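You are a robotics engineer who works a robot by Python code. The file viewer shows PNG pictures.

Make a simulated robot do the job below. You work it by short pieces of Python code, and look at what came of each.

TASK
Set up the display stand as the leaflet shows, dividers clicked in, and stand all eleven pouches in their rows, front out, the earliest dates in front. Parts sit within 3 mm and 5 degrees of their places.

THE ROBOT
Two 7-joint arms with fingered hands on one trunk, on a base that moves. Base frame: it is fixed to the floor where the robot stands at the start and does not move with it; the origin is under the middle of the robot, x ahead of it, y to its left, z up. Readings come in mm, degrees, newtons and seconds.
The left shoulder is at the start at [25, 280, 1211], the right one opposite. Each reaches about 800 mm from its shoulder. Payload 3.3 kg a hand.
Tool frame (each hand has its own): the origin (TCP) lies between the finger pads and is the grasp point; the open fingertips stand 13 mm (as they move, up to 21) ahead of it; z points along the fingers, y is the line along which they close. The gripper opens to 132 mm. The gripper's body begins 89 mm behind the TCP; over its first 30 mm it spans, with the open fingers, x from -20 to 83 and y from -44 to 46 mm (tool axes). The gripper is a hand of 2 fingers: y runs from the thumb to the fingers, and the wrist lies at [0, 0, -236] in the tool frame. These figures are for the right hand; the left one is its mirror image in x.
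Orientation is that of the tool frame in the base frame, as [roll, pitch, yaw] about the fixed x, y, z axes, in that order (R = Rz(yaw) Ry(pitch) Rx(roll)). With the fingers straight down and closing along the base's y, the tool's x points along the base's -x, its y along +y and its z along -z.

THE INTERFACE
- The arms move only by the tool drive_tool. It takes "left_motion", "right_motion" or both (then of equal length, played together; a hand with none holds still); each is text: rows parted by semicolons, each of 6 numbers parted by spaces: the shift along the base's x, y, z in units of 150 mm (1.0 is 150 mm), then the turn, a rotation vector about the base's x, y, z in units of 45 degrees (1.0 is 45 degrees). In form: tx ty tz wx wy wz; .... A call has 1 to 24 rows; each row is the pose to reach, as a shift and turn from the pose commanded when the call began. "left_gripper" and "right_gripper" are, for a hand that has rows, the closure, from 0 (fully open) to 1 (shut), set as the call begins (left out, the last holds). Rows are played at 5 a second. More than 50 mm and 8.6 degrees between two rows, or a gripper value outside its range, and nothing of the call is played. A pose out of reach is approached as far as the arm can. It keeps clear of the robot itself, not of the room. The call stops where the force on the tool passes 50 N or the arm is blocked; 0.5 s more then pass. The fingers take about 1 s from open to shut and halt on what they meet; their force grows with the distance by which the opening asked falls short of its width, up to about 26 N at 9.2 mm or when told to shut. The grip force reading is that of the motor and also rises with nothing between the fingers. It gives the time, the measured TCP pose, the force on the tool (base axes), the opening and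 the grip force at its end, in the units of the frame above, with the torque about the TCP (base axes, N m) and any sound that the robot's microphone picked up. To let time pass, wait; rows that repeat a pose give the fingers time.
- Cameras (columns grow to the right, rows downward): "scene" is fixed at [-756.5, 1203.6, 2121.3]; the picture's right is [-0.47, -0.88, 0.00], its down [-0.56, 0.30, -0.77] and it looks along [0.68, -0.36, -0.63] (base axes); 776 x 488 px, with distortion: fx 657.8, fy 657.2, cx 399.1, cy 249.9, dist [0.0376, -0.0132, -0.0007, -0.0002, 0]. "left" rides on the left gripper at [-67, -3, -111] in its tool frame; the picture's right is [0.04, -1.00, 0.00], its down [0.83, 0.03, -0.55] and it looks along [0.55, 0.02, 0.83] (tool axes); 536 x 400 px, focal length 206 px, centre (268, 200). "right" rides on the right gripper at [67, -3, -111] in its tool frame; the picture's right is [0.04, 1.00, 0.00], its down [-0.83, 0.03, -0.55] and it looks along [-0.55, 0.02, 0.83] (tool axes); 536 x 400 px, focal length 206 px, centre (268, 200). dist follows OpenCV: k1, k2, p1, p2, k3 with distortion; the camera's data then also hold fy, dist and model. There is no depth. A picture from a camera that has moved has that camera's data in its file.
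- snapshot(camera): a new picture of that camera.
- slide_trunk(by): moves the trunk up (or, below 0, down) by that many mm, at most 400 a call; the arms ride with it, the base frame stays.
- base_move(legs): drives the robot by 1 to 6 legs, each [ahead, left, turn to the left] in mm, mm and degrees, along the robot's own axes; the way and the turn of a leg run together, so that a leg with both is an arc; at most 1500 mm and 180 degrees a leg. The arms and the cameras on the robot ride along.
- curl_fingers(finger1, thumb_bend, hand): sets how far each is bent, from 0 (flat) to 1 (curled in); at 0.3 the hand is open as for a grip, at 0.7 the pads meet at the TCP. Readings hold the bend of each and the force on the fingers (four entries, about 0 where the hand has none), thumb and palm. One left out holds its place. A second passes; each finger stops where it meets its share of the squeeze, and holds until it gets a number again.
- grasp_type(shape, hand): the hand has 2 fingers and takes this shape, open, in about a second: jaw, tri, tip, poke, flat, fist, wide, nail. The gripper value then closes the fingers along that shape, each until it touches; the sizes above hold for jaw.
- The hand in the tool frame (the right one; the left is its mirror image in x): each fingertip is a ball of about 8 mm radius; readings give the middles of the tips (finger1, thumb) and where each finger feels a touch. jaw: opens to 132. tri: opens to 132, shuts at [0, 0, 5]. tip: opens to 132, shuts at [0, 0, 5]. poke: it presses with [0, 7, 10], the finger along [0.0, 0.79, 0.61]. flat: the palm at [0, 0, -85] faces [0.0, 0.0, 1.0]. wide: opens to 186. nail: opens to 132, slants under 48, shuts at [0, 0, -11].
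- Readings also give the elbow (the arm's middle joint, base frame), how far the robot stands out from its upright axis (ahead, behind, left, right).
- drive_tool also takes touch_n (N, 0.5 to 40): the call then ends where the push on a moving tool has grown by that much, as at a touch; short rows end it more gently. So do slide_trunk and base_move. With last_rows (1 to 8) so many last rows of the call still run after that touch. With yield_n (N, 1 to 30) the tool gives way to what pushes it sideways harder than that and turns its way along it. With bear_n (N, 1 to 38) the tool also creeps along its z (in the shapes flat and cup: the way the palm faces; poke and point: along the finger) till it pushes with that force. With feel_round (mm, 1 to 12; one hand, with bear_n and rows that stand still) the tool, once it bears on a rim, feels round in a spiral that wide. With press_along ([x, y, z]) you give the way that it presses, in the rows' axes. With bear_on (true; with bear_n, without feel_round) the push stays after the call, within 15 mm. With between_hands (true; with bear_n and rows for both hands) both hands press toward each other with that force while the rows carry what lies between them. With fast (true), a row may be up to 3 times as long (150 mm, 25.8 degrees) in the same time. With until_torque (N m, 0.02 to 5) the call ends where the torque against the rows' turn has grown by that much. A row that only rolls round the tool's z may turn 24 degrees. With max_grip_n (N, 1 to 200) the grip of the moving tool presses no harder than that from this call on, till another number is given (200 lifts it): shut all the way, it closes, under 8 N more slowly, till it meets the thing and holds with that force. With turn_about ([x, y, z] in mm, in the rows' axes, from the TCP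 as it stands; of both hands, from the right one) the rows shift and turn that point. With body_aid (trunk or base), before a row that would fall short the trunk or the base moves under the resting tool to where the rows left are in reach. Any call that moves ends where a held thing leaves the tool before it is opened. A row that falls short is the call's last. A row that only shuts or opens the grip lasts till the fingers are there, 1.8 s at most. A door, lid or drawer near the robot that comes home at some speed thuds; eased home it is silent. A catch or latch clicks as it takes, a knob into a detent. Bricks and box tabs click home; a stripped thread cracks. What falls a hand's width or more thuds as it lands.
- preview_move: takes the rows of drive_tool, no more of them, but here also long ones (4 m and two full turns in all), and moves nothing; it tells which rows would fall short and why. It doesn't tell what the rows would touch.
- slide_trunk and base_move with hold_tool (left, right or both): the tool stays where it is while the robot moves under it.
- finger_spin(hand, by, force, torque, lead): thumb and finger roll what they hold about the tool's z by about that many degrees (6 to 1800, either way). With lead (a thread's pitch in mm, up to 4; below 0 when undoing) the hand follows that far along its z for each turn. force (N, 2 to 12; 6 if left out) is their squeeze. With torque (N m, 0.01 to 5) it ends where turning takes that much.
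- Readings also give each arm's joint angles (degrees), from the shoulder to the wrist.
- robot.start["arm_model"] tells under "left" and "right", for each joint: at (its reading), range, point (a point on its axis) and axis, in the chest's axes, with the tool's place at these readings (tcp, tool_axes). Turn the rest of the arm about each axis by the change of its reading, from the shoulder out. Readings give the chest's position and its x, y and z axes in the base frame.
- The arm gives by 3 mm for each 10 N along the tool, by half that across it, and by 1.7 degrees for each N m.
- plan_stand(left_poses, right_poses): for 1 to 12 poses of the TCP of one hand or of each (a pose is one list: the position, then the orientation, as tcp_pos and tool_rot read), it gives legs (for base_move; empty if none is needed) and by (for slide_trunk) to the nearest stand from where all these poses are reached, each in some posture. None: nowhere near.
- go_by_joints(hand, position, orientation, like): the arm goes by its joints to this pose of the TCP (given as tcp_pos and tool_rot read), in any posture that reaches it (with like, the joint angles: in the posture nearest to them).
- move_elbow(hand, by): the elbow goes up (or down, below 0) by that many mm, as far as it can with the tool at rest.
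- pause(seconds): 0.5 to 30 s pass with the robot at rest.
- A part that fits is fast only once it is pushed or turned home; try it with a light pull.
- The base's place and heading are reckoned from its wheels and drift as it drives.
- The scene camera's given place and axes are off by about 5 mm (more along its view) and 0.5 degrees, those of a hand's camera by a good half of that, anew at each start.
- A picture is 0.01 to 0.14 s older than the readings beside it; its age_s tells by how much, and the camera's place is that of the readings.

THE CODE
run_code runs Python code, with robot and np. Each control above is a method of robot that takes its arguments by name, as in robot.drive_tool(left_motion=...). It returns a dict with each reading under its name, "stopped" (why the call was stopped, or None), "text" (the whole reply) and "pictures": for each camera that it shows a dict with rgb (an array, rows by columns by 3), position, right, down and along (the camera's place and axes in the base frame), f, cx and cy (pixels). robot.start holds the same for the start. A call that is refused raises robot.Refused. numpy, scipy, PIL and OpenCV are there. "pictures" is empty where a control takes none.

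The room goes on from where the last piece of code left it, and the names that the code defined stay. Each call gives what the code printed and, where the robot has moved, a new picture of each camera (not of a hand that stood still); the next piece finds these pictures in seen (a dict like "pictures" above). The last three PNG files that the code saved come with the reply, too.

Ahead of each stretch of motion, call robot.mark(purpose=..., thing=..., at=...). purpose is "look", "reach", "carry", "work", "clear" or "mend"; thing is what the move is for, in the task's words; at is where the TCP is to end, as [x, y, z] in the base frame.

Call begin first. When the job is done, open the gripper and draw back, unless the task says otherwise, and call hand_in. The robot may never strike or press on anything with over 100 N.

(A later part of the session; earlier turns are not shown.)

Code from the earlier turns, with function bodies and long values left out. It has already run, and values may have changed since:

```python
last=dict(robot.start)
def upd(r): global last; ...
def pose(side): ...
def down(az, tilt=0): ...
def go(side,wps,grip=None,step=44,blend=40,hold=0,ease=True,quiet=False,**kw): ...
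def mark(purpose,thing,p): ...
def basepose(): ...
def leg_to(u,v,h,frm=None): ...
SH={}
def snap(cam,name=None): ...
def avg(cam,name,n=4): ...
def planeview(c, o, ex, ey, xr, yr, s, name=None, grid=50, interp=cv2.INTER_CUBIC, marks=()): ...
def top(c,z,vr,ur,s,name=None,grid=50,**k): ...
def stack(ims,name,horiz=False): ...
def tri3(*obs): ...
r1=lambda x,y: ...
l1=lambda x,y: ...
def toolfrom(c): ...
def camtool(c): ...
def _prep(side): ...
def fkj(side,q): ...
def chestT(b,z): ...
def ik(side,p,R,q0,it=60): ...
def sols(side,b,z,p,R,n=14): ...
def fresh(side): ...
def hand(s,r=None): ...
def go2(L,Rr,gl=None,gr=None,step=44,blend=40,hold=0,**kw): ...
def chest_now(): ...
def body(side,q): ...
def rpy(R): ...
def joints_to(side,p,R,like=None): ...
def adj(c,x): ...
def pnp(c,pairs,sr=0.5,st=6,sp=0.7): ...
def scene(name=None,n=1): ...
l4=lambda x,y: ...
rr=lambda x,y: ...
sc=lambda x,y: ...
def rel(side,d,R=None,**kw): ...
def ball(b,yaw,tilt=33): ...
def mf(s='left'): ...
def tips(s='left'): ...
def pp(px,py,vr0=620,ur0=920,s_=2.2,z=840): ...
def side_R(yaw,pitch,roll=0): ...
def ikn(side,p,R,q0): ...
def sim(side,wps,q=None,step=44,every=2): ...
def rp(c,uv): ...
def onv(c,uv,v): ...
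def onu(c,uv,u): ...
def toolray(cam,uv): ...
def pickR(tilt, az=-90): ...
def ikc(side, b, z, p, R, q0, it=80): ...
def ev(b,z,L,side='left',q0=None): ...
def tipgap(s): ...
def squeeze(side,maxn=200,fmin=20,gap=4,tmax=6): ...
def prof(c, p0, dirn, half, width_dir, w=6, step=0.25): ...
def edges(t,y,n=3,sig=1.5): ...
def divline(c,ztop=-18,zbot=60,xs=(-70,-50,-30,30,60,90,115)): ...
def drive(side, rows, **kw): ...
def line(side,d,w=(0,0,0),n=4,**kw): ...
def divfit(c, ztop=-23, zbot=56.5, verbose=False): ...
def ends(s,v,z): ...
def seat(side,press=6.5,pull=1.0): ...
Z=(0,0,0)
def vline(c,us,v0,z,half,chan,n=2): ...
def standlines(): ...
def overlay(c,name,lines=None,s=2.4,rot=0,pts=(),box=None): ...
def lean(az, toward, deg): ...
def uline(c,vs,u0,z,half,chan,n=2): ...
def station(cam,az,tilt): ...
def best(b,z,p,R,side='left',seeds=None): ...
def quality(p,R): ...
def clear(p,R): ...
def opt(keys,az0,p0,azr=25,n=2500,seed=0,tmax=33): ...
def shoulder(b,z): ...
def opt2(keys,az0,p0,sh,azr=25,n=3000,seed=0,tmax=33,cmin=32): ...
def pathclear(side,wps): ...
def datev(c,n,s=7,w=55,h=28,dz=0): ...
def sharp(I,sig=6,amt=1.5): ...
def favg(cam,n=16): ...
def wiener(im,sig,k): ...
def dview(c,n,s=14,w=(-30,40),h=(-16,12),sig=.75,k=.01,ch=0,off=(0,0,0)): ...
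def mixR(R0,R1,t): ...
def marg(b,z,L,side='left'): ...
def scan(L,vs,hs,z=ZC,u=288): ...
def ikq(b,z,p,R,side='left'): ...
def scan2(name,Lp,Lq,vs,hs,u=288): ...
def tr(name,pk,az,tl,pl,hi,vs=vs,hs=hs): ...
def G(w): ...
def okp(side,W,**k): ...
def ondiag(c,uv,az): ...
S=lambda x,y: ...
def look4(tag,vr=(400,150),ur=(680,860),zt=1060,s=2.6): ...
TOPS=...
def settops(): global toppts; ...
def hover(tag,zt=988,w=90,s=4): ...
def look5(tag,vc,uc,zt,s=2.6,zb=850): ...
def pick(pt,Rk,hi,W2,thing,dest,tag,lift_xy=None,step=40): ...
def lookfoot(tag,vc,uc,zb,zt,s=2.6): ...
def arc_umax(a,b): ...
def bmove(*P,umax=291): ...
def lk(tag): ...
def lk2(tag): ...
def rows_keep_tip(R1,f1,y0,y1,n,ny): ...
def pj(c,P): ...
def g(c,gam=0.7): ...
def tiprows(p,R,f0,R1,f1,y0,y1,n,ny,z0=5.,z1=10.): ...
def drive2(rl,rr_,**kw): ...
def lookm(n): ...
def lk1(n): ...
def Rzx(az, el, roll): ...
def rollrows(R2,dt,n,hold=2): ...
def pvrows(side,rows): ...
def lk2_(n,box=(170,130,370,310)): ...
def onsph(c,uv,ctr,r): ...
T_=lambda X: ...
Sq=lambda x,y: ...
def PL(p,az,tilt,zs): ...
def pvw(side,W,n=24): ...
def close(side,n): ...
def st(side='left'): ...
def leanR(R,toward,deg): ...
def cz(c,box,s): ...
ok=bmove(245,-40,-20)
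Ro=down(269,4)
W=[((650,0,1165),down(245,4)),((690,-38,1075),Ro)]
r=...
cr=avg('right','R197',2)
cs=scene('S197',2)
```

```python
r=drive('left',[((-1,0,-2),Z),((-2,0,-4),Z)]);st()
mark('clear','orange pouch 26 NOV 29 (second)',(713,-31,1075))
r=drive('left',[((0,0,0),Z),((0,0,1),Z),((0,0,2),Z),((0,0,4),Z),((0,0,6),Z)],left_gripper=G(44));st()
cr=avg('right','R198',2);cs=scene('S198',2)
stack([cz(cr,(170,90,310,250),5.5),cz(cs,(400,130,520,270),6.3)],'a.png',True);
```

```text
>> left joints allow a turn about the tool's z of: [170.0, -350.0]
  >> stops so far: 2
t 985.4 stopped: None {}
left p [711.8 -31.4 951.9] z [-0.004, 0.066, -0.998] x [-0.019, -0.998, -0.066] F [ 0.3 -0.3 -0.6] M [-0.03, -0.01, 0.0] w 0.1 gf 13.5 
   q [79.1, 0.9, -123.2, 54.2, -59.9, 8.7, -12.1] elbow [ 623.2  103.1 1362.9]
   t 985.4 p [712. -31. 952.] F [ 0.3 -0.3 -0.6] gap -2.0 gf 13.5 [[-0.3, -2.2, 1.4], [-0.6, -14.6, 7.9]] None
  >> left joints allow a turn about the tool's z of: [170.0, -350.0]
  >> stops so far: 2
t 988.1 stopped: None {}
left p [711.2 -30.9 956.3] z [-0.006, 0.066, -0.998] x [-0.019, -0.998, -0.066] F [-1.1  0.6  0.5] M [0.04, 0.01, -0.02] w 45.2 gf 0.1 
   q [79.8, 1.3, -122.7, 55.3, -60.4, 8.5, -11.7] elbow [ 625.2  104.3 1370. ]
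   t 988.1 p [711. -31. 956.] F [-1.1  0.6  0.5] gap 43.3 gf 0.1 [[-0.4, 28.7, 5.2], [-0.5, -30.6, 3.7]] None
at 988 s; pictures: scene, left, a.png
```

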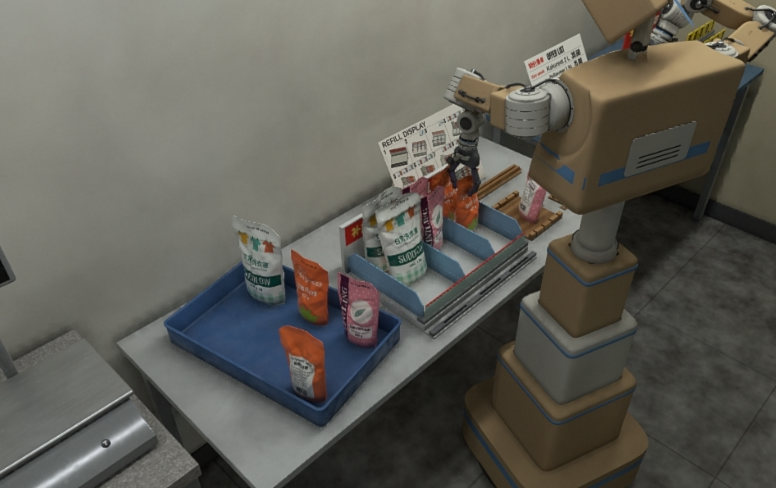

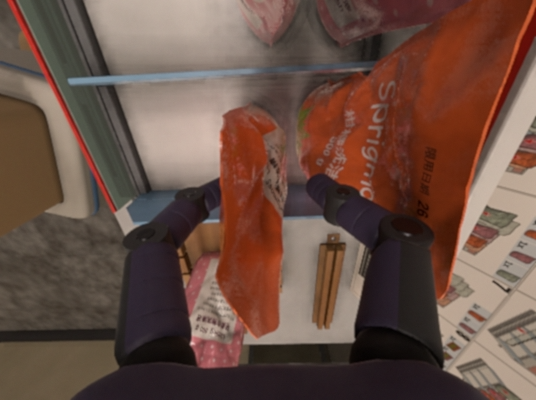

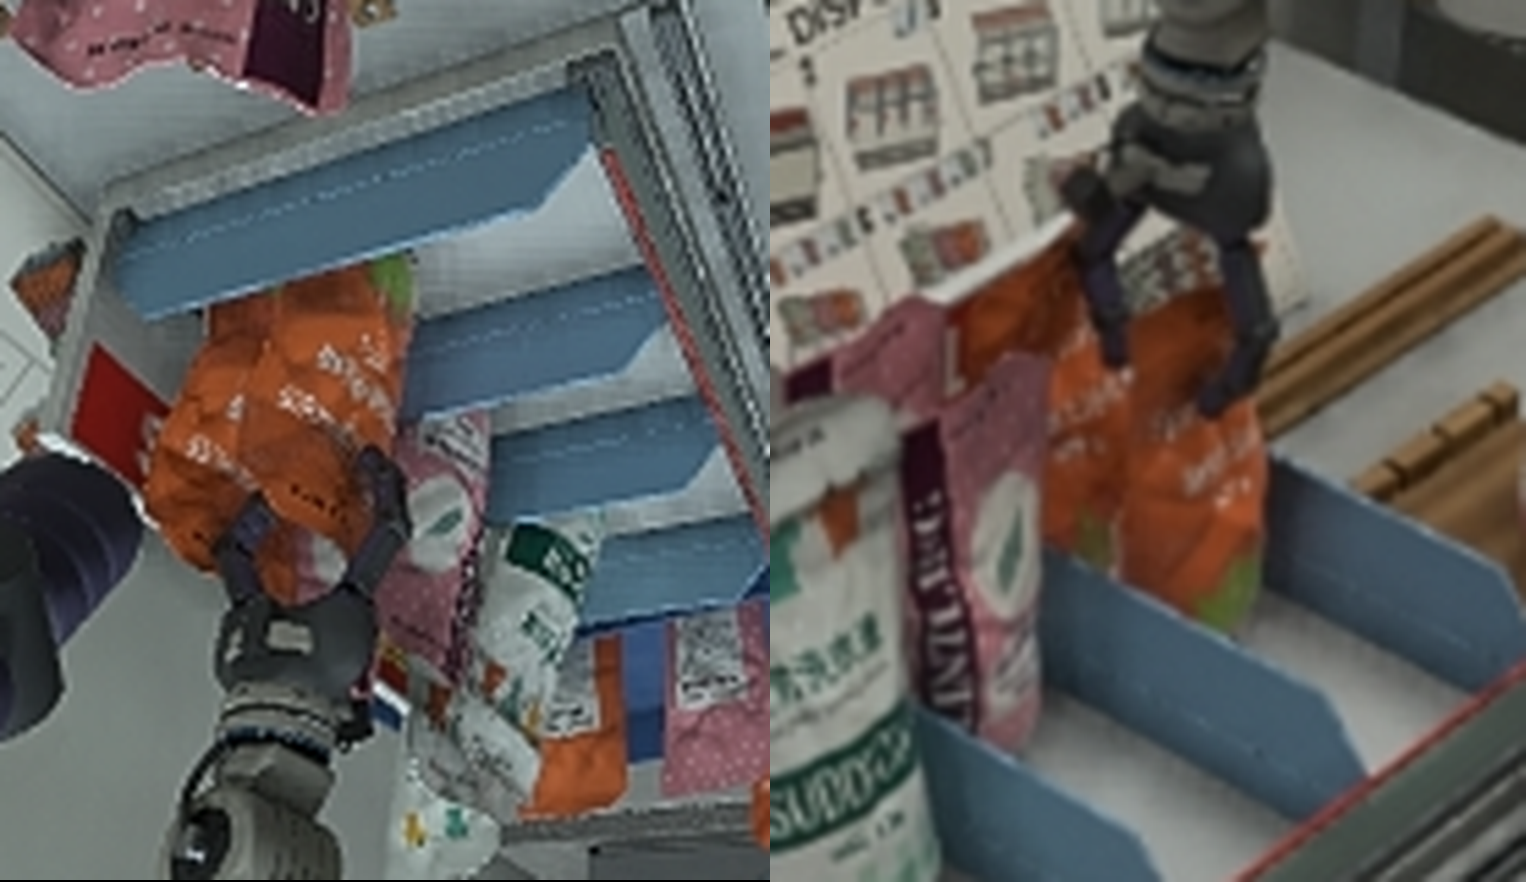

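```python
cl=avg('left','L198',3);print(cl['position'],tips())
stack([cz(cl,(150,60,400,380),3),cz(cr,(195,120,275,210),10.6)],'a.png',True)
A=planeview(cr,(700,0,0),(0,1,0),(0,0,1),(80,-170),(1060,780),3,None,20,marks=[(37,877),(-107,877)])
B=planeview(cs,(700,0,0),(0,1,0),(0,0,1),(80,-170),(1060,780),3,None,20,marks=[(37,877),(-107,877)])
stack([A,B],'b.png',True);
```

```text
[ 716.7   27.6 1071.9] [array([682.5, -29.6, 951.3]), array([741.7, -30.7, 952.4])]
at 988 s; pictures: a.png, b.png
```

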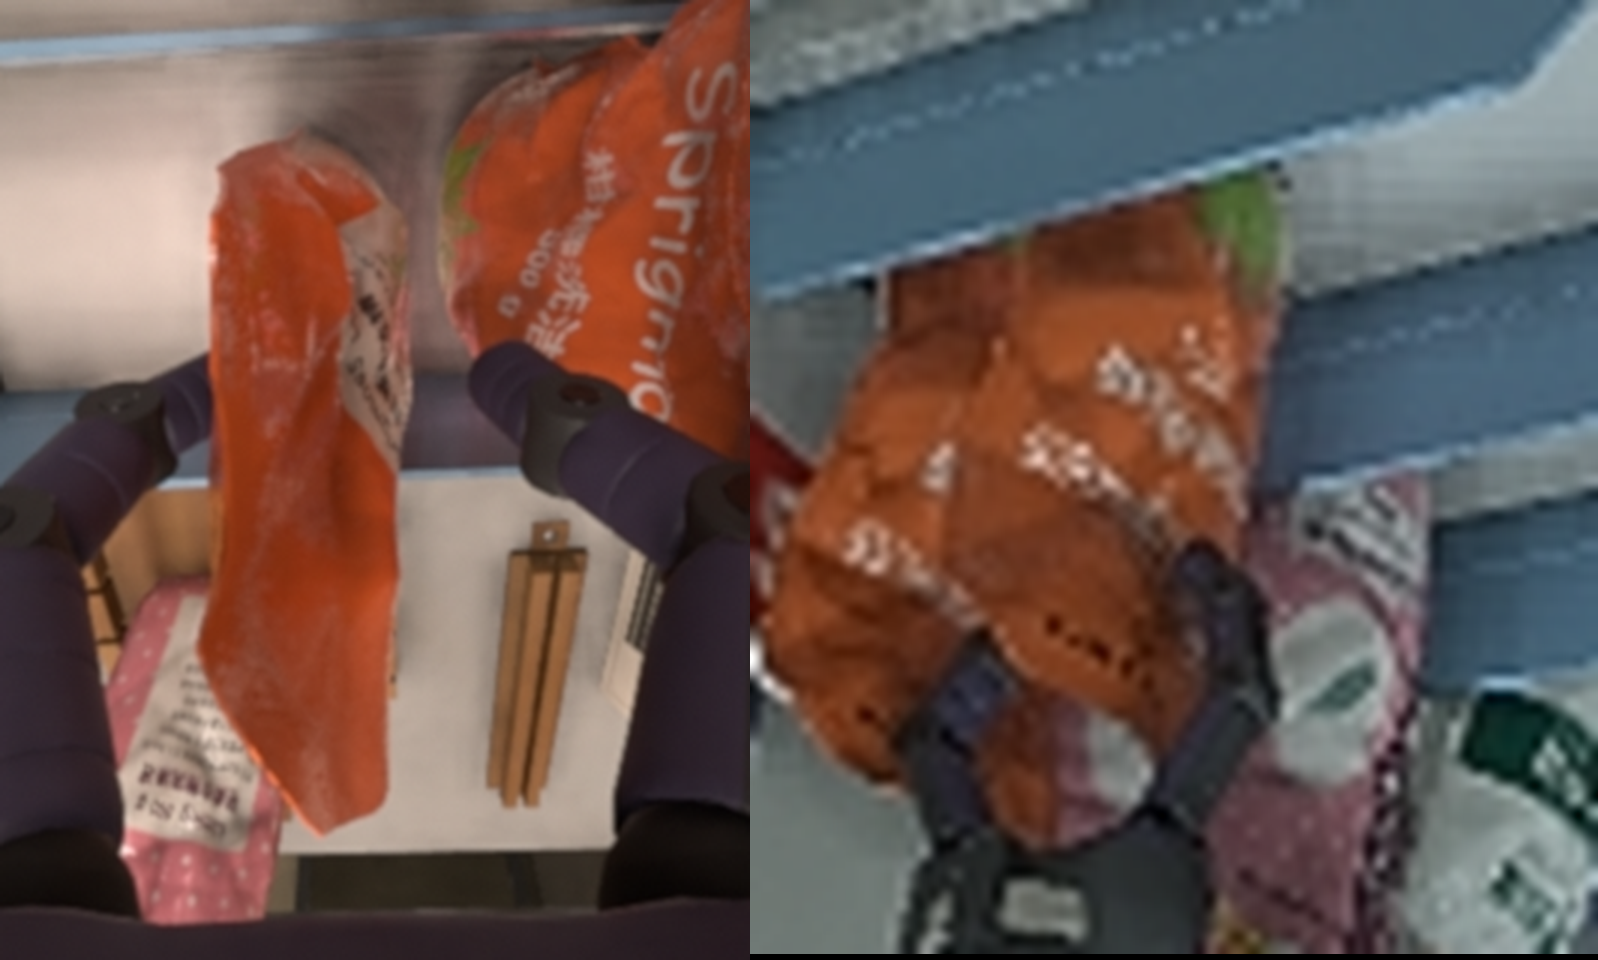

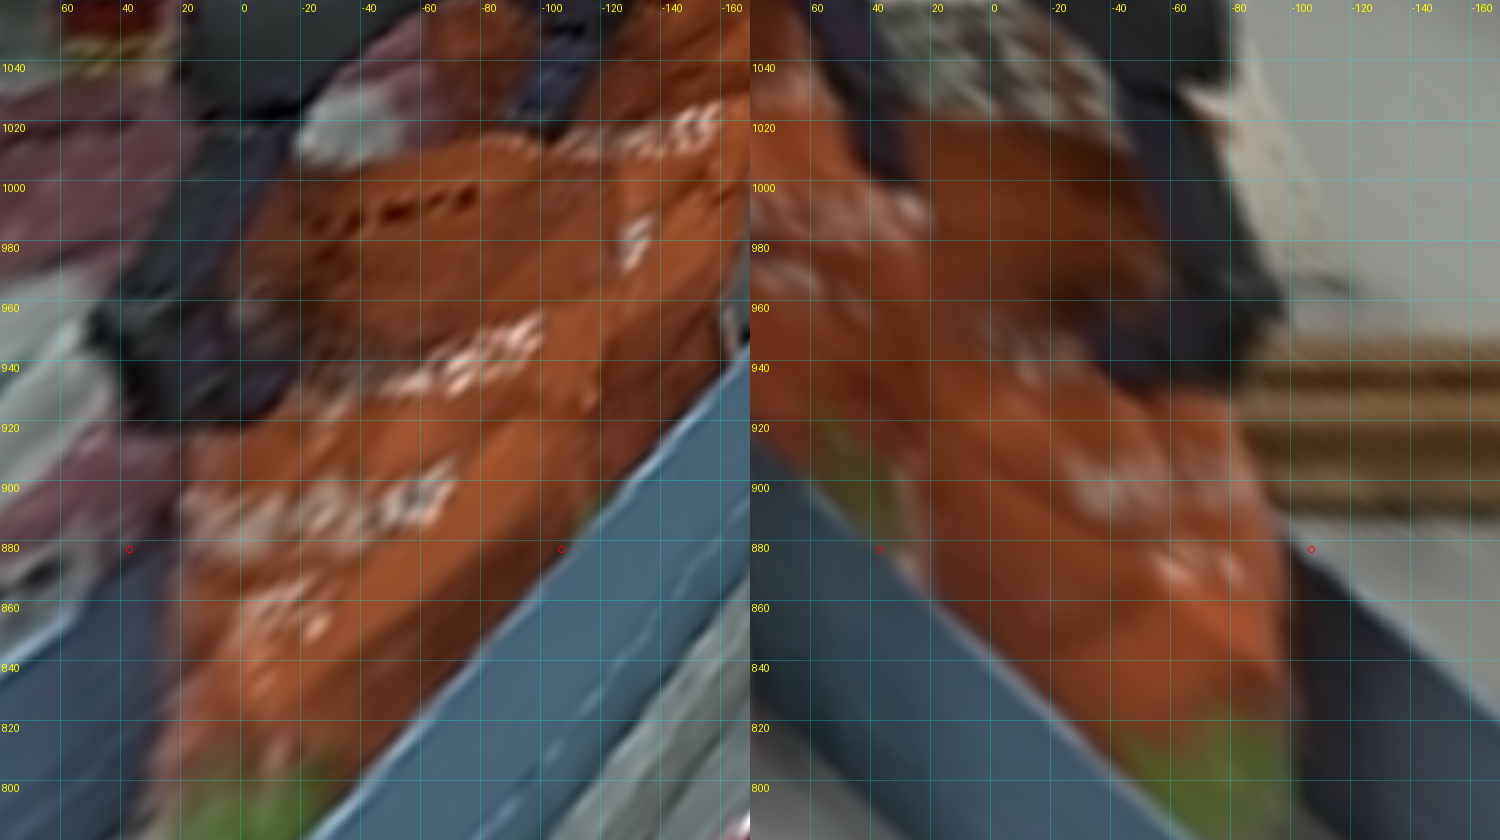

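```python
r=go('left',[((709,-31,1000),Ro),((705,-28,1075),Ro)],step=20,quiet=True);st()
cl=avg('left','L199',2)
stack([top(cl,1012,(200,-150),(600,850),2.6,None,20),top(cl,850,(200,-150),(600,850),2.6,None,20)],'a.png',True);print(cl['position'])
```

```text
>> left joints allow a turn about the tool's z of: [180.0, -180.0]
  >> stops so far: 2
   t 990.1 p [ 704.  -27. 1076.] F [ 0.5 -0.2  1.3] gap 43.3 gf 0.1 [[-0.4, 28.7, 5.2], [-0.5, -30.6, 3.7]] None
[ 708.3   30.2 1191.7]
at 990 s; pictures: scene, left, a.png
```

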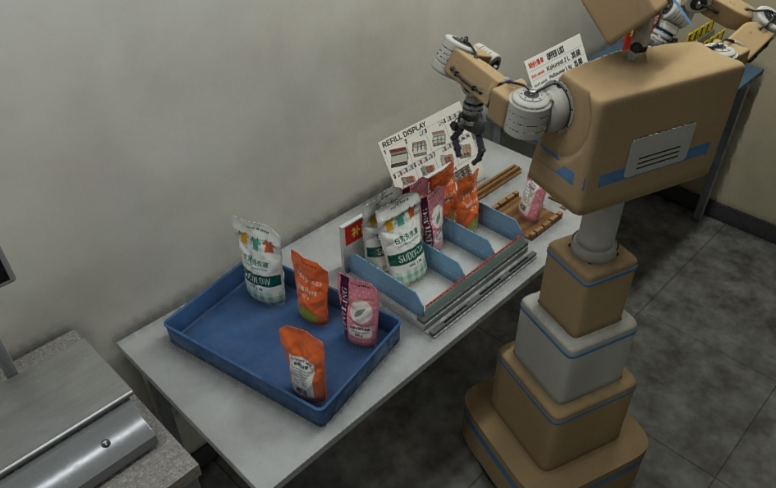

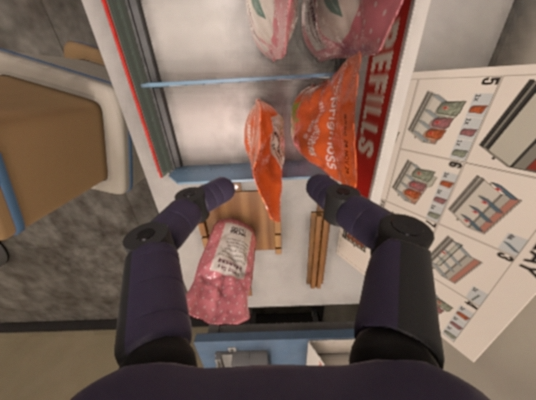

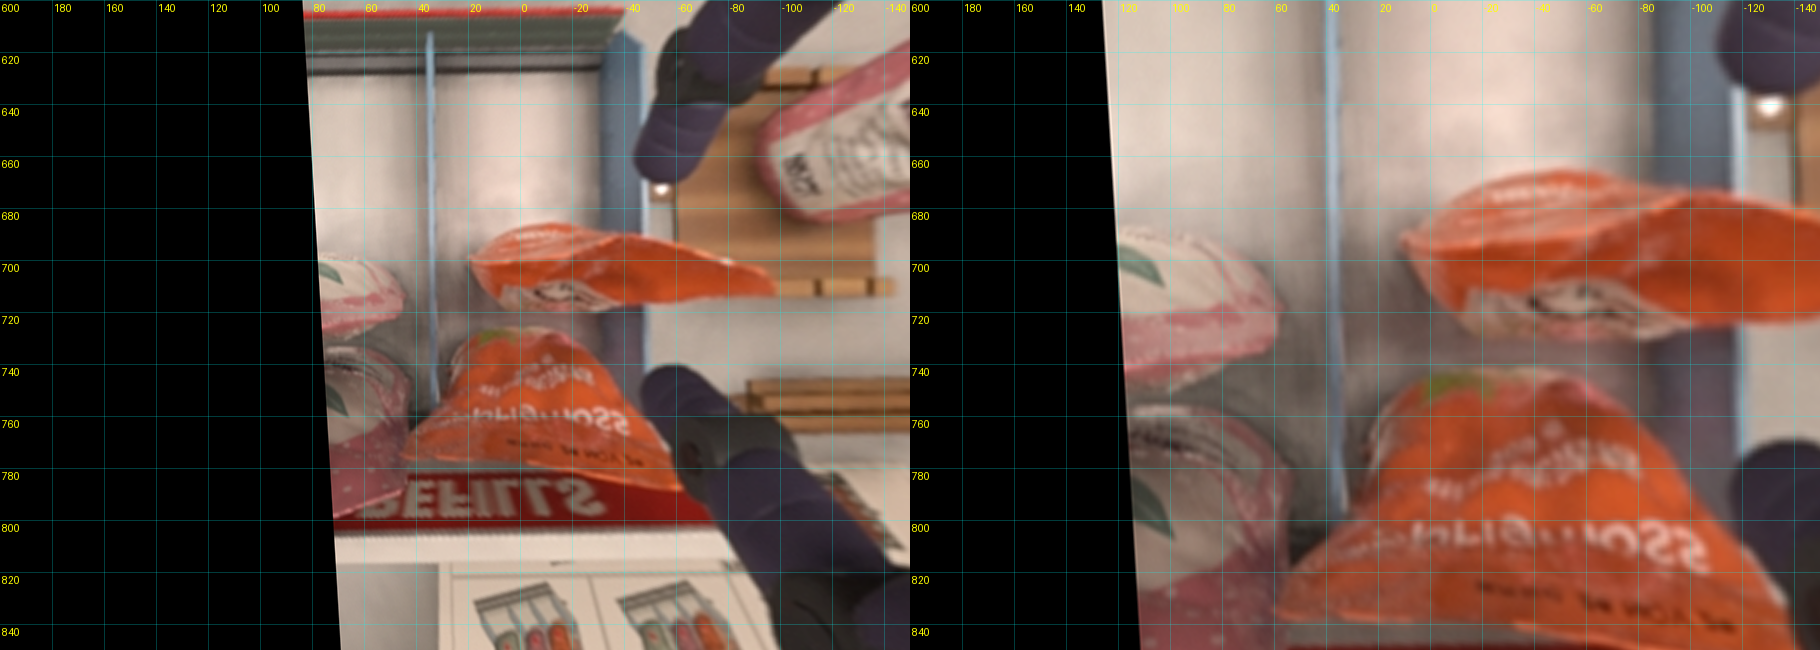

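```python
TOPS['O3']=((699,20),(713,-98),1012);settops()
vs=[160,190,220,250,280,310,340,370,400]
for tilt in(12,20):
    Lp=PL((950,590),191,tilt,(975,1095))+[(np.array([900,560,1170.]),down(200,tilt))];Lq=PL((588,269),269,tilt,(998,1110))+[(np.array([610,400,1200.]),down(255,tilt))]
    print('tilt',tilt,vs)
    for h in(-36,-30,-24,-16,-8):
        f=lambda L,V:' '.join(('%3d'%m if m>=0 else '  .') for m in [marg((288,v,h),1432,L) for v in V])
        print('  h %4d'%h,f(Lp,vs),' | ',f(Lq[:2],vs),' | ',f(Lq[2:],vs))
```

```text
tilt 12 [160, 190, 220, 250, 280, 310, 340, 370, 400]
  h  -36   .   .   .   .   .   0   3   5   7  |    .   0   6  13  19  19  18  14   9  |    .   .   .   .   .   .   0   7  14
  h  -30   .   1   2   4   6   7   9  10  12  |    1   7  13  19  18  17  13   8   1  |    .   .   .   .   .   1   7  14  21
  h  -24   .   .   .  10  11  12  13  13  14  |    8  13  18  18  16  11   6   0   .  |    .   .   .   .   3   8  15  21  23
  h  -16   .   .   .   .   .   .   .   .   .  |   17  18  17  14   8   3   .   .   .  |    .   .   3   7  12  18  23  20  15
  h   -8   .   .   .   .   .   .   .   .   .  |   17  16  11   6   0   .   .   .   .  |    6   9  13  17  22  23  17  12   6
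tilt 20 [160, 190, 220, 250, 280, 310, 340, 370, 400]
  h  -36   9   2   .   .   .   .   2   5   7  |    1   7  14  17  17  16  11   6   .  |    .   .   .   .   .   .   6  13  21
  h  -30   0   1   2   4   5   7   9  10  11  |    8  14  16  16  14   9   4   .   .  |    .   .   .   .   0   6  13  20  20
  h  -24   8   9   9  10  11  12  13  13  14  |   14  16  15  13   8   2   .   .   .  |    .   .   .   1   7  13  20  19  14
  h  -16   .   .   .   .   .  16   .   .   .  |   15  14  10   5   .   .   .   .   .  |    .   1   6  11  17  21  16  11   5
  h   -8   .   .   .   .   .   .   .   .   .  |   13   8   2   .   .   .   .   .   .  |    7  11  16  20  19  13   8   3   .
at 990 s; pictures: none, as the robot has not moved
```

```python
vs=[120,160,200,240,280,320];vq=[-40,0,40,80,120,160,200]
for u in(220,250):
  for tilt in(4,):
    Lp=PL((617,522),194,tilt,(929,1040,1120));Lq=PL((648,108),269,tilt,(957,1064,1100))
    print('u',u,'tilt',tilt,vs,vq)
    for h in(-24,-16,-8,0):
        f=lambda L,V:' '.join(('%3d'%m if m>=0 else '  .') for m in [marg((u,v,h),1430,L) for v in V])
        print('  h %4d'%h,f(Lp,vs),' | ',f(Lq,vq))
```

```text
u 220 tilt 4 [120, 160, 200, 240, 280, 320] [-40, 0, 40, 80, 120, 160, 200]
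  h  -24  15   2   .   2   6   7  |   17  18  20  21  21  20   9
  h  -16   .   2   7  11  14  17  |   19  20  21  21  17   4   .
  h   -8   9  11  13  16  18  20  |   20  21  20  12   .   .   .
  h    0  15  16  18  19  21  22  |   20  16   5   .   .   .   .
u 250 tilt 4 [120, 160, 200, 240, 280, 320] [-40, 0, 40, 80, 120, 160, 200]
  h  -24  11   6   .   .   .   .  |   17  19  21  21  21  20  12
  h  -16   .   .   5   7   7   9  |   19  21  21  21  19   9   .
  h   -8   6   9  12  15  17  19  |   21  21  20  15   5   .   .
  h    0  13  15  17  19  20  22  |   21  20  11   0   .   .   .
at 990 s; pictures: none, as the robot has not moved
```

```python
mark('reach','pink pouch 22 FEB 28',(617,522,929))
r=go('left',[((675,25,1120),down(255,4))],quiet=True,grip=G(58));st()
ok=bmove(236,280,-8);st()
Ro=down(194,4)
W=[((630,480,1100),down(225,4)),((617,522,1040),Ro)]
print(pathclear('left',W))
if ok and pvw('left',W):
    r=go('left',W,quiet=True);st()
    hover('200',985,100,3.6)
```

```text
>> left joints allow a turn about the tool's z of: [170.0, -180.0]
  >> stops so far: 2
   t 991.0 p [ 676.   25. 1119.] F [ 0.2  1.3 -0.1] gap 58.8 gf 0.1 [[0.5, 37.1, 5.0], [0.1, -37.7, 3.8]] None
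base None [235.3 278.7  -7.6] chest z 1432.5
   t 993.4 p [ 640.  428. 1119.] F [0.9 0.  0.1] gap 58.8 gf 0.1 [[0.5, 37.1, 5.0], [0.1, -37.7, 3.8]] None
[106. 108. 110. 112. 114. 116. 119. 115. 111. 108. 105. 101.  97.  91.  84.  77.  71.  64.  59.  53.  49.  47.  44.]
every row is in reach
  >> left joints allow a turn about the tool's z of: [90.0, -260.0]
  >> stops so far: 2
   t 996.1 p [ 615.  525. 1040.] F [-0.8 -0.5 -0.4] gap 58.8 gf 0.1 [[0.5, 37.1, 5.0], [0.1, -37.7, 3.8]] None
cam [ 674.3  536.7 1156.6]
at 996 s; pictures: scene, right, left, a.png
```

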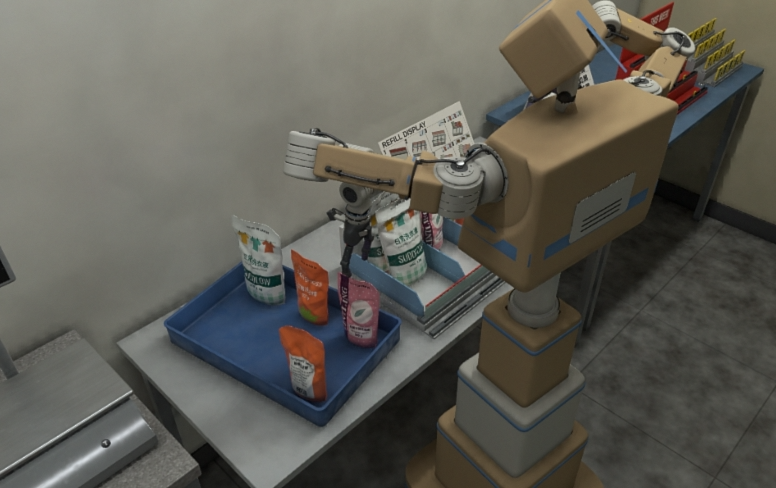

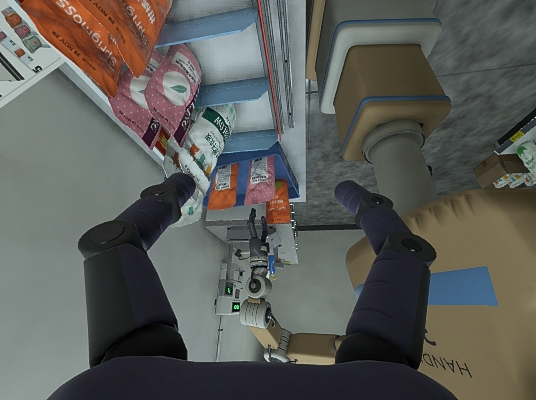

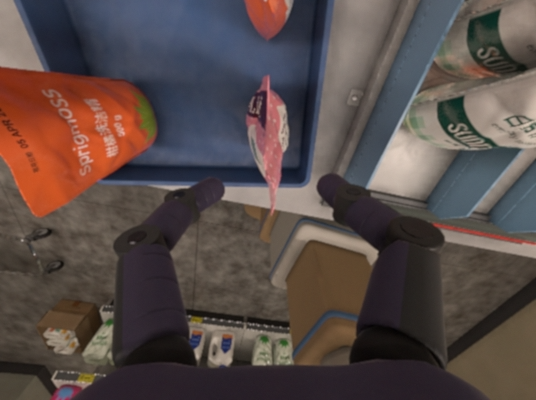

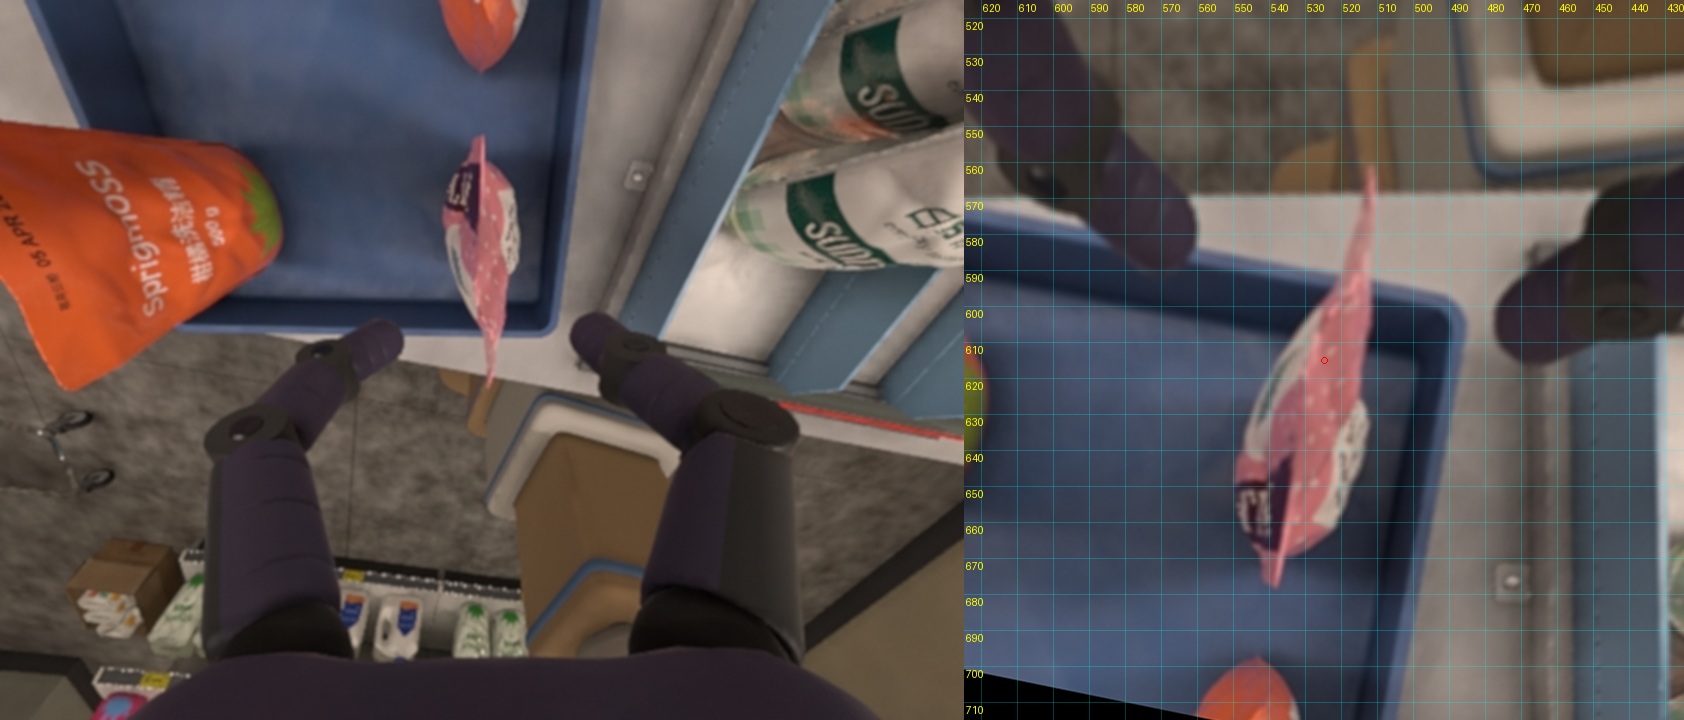

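```python
Ro=down(193,4)
r=go('left',[((616,528,990),Ro),((616,528,925),Ro)],step=20,quiet=True,touch_n=3);st()
if not r['stopped']:
    snap('left','L201')
    close('left',16)
    mark('carry','pink pouch 22 FEB 28',(648,108,957))
    r=go('left',[((615,527,985),Ro)],step=14,quiet=True);st()
    cs=scene('S201');stack([cz(cs,(290,210,420,360),5),cz(SH['L201'],(100,0,436,400),1.9)],'a.png',True)
```

```text
>> left joints allow a turn about the tool's z of: [80.0, -300.0]
  >> stops so far: 2
   t 1001.1 p [619. 527. 927.] F [-0.1  0.3  0.4] gap 58.8 gf 0.0 [[0.5, 37.1, 5.0], [0.1, -37.7, 3.8]] None
closed 1003.6 gap 1.6 gf 15.8 [[0.3, 8.4, 4.4], [-0.1, -9.2, 4.7]] [-0.2  0.2  0.3]
  >> left joints allow a turn about the tool's z of: [80.0, -270.0]
  >> stops so far: 2
   t 1005.2 p [615. 527. 984.] F [ 0.6 -0.6 -5. ] gap 1.0 gf 15.9 [[-0.1, -0.4, -2.3], [0.2, -14.7, 6.8]] None
at 1005 s; pictures: scene, left, a.png
```

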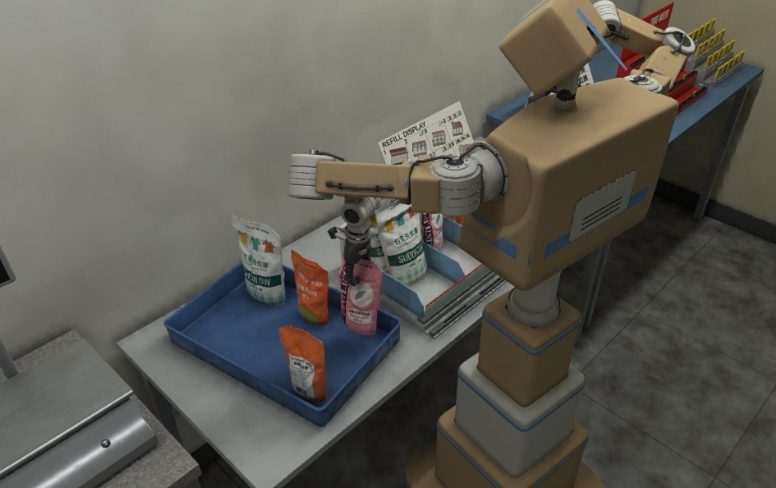

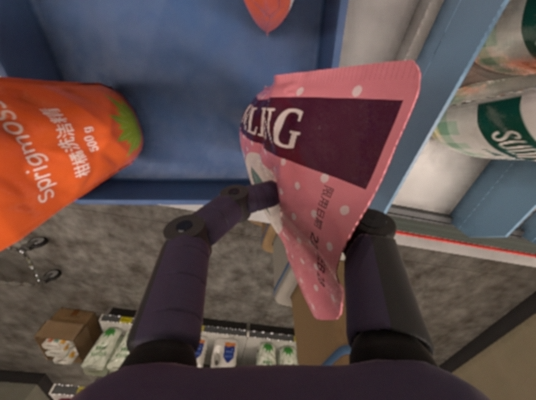

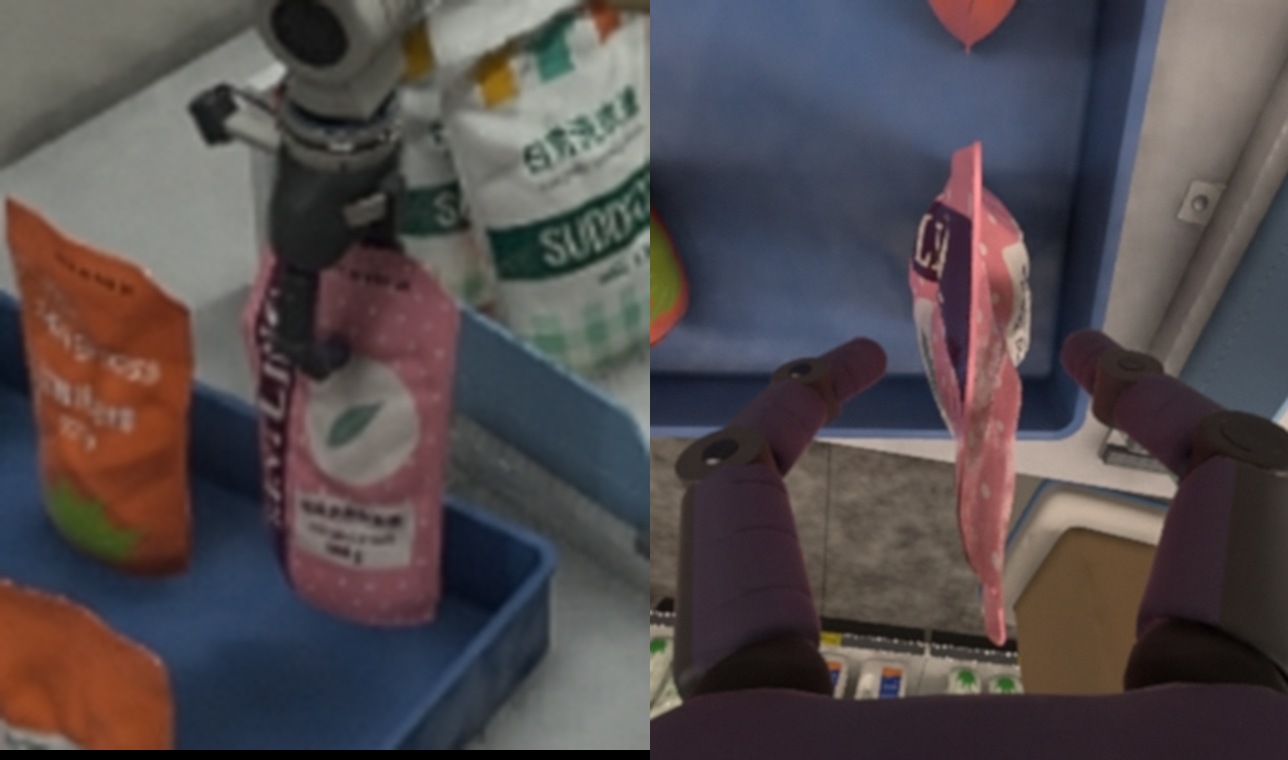

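```python
Ro=down(269,4)
W=[((608,522,1060),down(205,4)),((583,470,1095),down(258,4))]
if pvw('left',W):
    r=go('left',W,quiet=True,step=34);st()
    if abs(last['left_ft_force'][2])>2.5:
        ok=bmove(236,0,-8);st()
        W=[((600,125,1088),Ro),((640,108,1072),Ro)]
        if ok and pvw('left',W):
            r=go('left',W,quiet=True,step=30);st()
            cr=avg('right','R202',3);cs=scene('S202',3);cl=avg('left','L202',2);p=pose('left')[0]
            mk=[(37,877),(179,877),(p[1],p[2])]
            A=planeview(cr,(p[0],0,0),(0,1,0),(0,0,1),(220,-10),(1150,820),2.6,None,20,marks=mk)
            B=planeview(cs,(p[0],0,0),(0,1,0),(0,0,1),(220,-10),(1150,820),2.6,None,20,marks=mk)
            stack([A,B],'a.png',True)
            stack([top(cl,877,(220,-10),(540,810),3,None,20),top(cl,950,(220,-10),(540,810),3,None,20)],'b.png',True);print(cl['position'],cr['position'])
```

```text
every row is in reach
  >> left joints allow a turn about the tool's z of: [170.0, -180.0]
  >> stops so far: 2
   t 1010.5 p [ 584.  471. 1096.] F [ 0.4 -0.2 -4.8] gap 1.2 gf 16.1 [[-0.1, 1.0, -0.2], [0.2, -14.7, 6.8]] None
base None [236.5  -1.   -8.5] chest z 1433.0
   t 1013.0 p [ 584.  187. 1097.] F [-0.5  0.5 -6.4] gap 0.3 gf 16.2 [[0.3, 4.3, 2.9], [-0.1, -11.5, 6.8]] None
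every row is in reach
  >> left joints allow a turn about the tool's z of: [180.0, -180.0]
  >> stops so far: 2
   t 1014.7 p [ 640.  107. 1072.] F [-0.4  0.6 -4.8] gap 2.3 gf 15.5 [[-0.6, 4.8, 2.7], [0.5, -13.2, 5.8]] None
[ 644.4  167.1 1187. ] [ 452.9 -430.3 1325.3]
at 1016 s; pictures: scene, right, left, a.png, b.png
```

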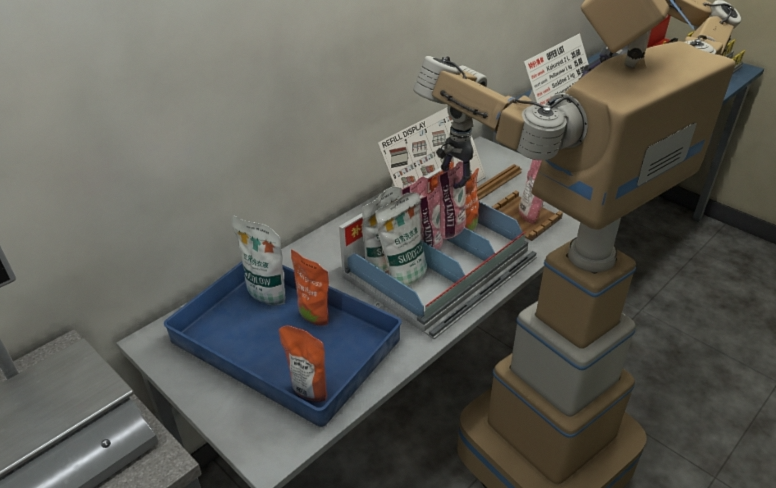

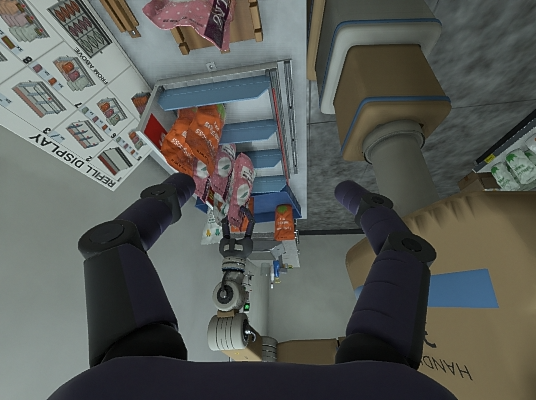

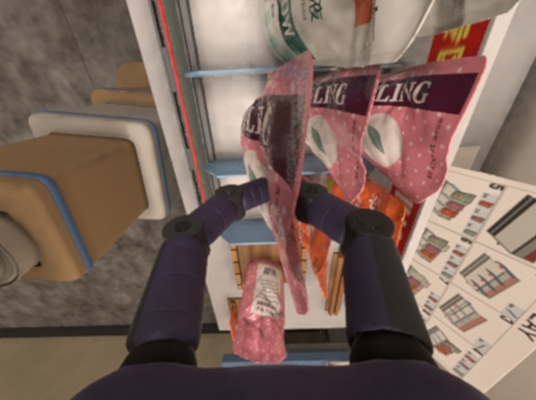

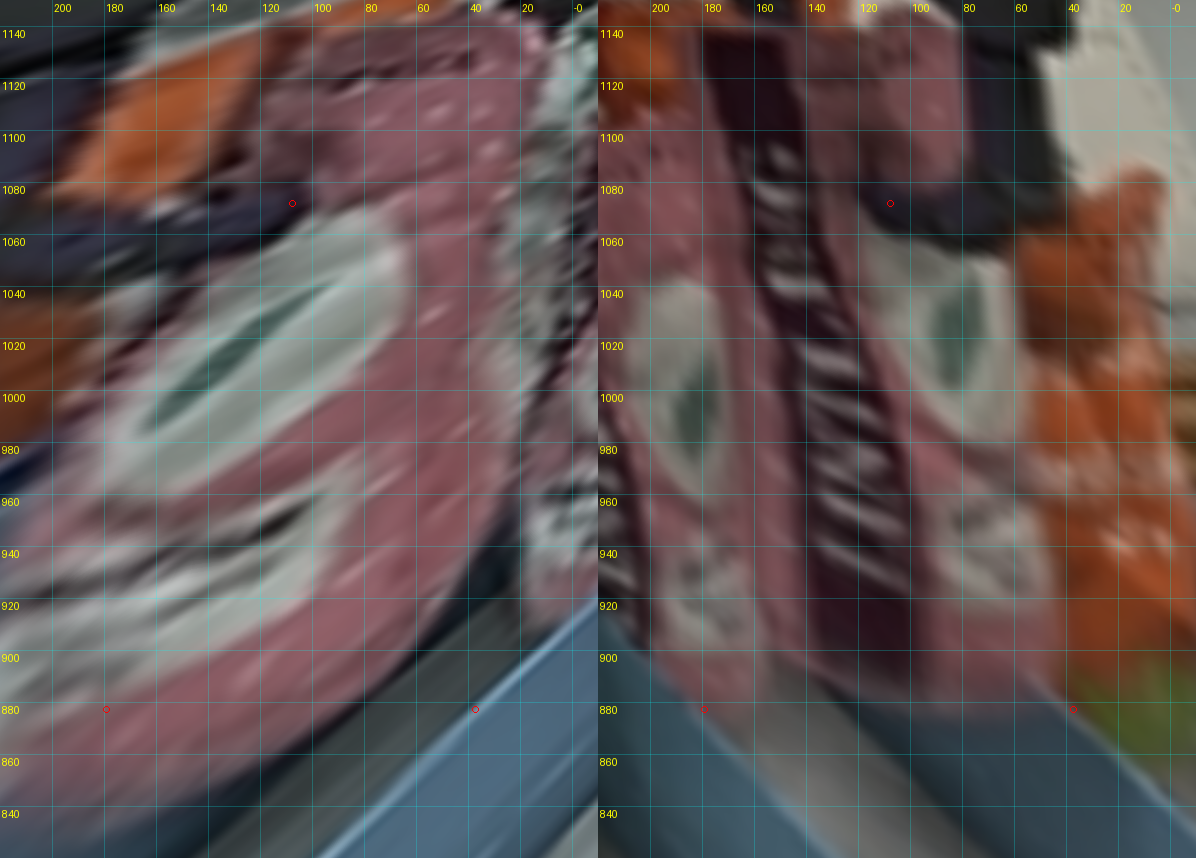

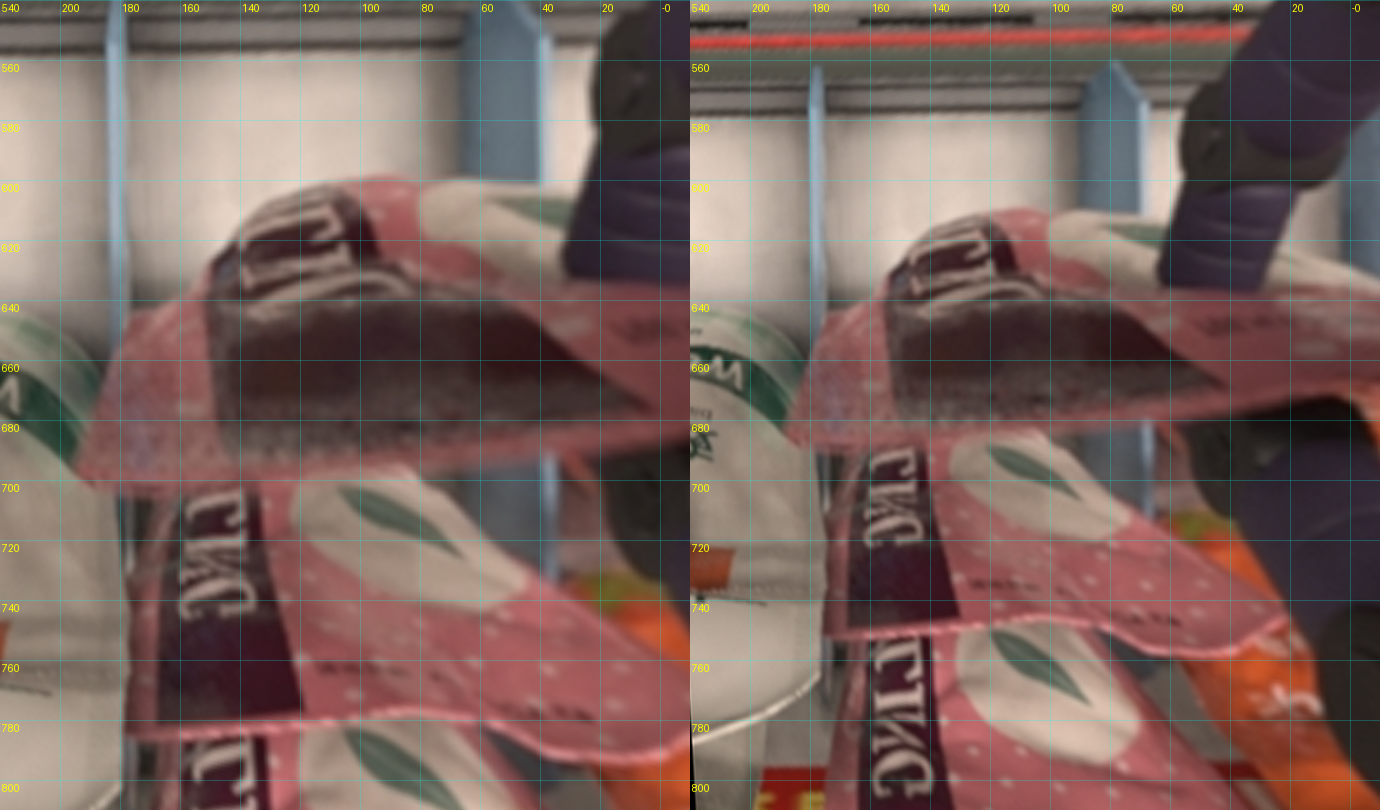

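```python
r=go('left',[((648,115,1060),Ro),((651,115,1030),Ro),((652,114,985),Ro)],step=12,quiet=True,touch_n=3.5);st()
if not r['stopped']:
    r=drive('left',[((0,0,-4*k),Z) for k in range(1,10)],touch_n=3);st()
    r=upd(robot.pause(seconds=0.5));st()
cr=avg('right','R203',2);cs=scene('S203',2)
stack([cz(cr,(170,90,310,250),5.5),cz(cs,(390,140,510,280),6.3)],'a.png',True);
```

```text
>> left joints allow a turn about the tool's z of: [170.0, -200.0]
  >> stops so far: 2
   t 1022.8 p [653. 114. 984.] F [-0.3 -0.1 -4.9] gap 1.6 gf 15.8 [[-0.6, 4.8, 2.7], [0.1, -12.5, 6.1]] None
  >> left joints allow a turn about the tool's z of: [170.0, -200.0]
  >> stops so far: 2
  >> stopped in row 8 (left hand): the force on the tool changed by as much as was asked; the commanded pose now lies on the row's line, as far along as the tool got
t 1025.0 stopped: stopped in row 8 (left hand): the force on the tool changed by as much as was asked; the commanded pose now lies on the row's line, as far along as the tool got {}
left p [652.2 115.5 959.5] z [0.005, 0.07, -0.998] x [-0.016, -0.997, -0.07] F [-0.6 -0.3 -3.5] M [-0.01, 0.0, 0.03] w 1.9 gf 16.3 
   q [82.5, 7.8, -123.1, 74.4, -58.8, 0.3, -13.5] elbow [ 581.5  246.8 1379.6]
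   t 1025.0 p [652. 116. 960.] F [-0.6 -0.3 -3.5] gap 1.6 gf 16.3 [[-0.6, 4.8, 2.7], [0.1, -12.5, 6.1]] stopped in row 8 (left hand): the force on the tool changed by as much as was asked; the commanded pose now lies on the row's line, as far along as the tool got
   t 1025.6 p [652. 115. 960.] F [-0.6  0.1 -2.4] gap 1.6 gf 15.8 [[-0.6, 4.8, 2.7], [0.1, -12.5, 6.1]] None
at 1026 s; pictures: scene, left, a.png
```

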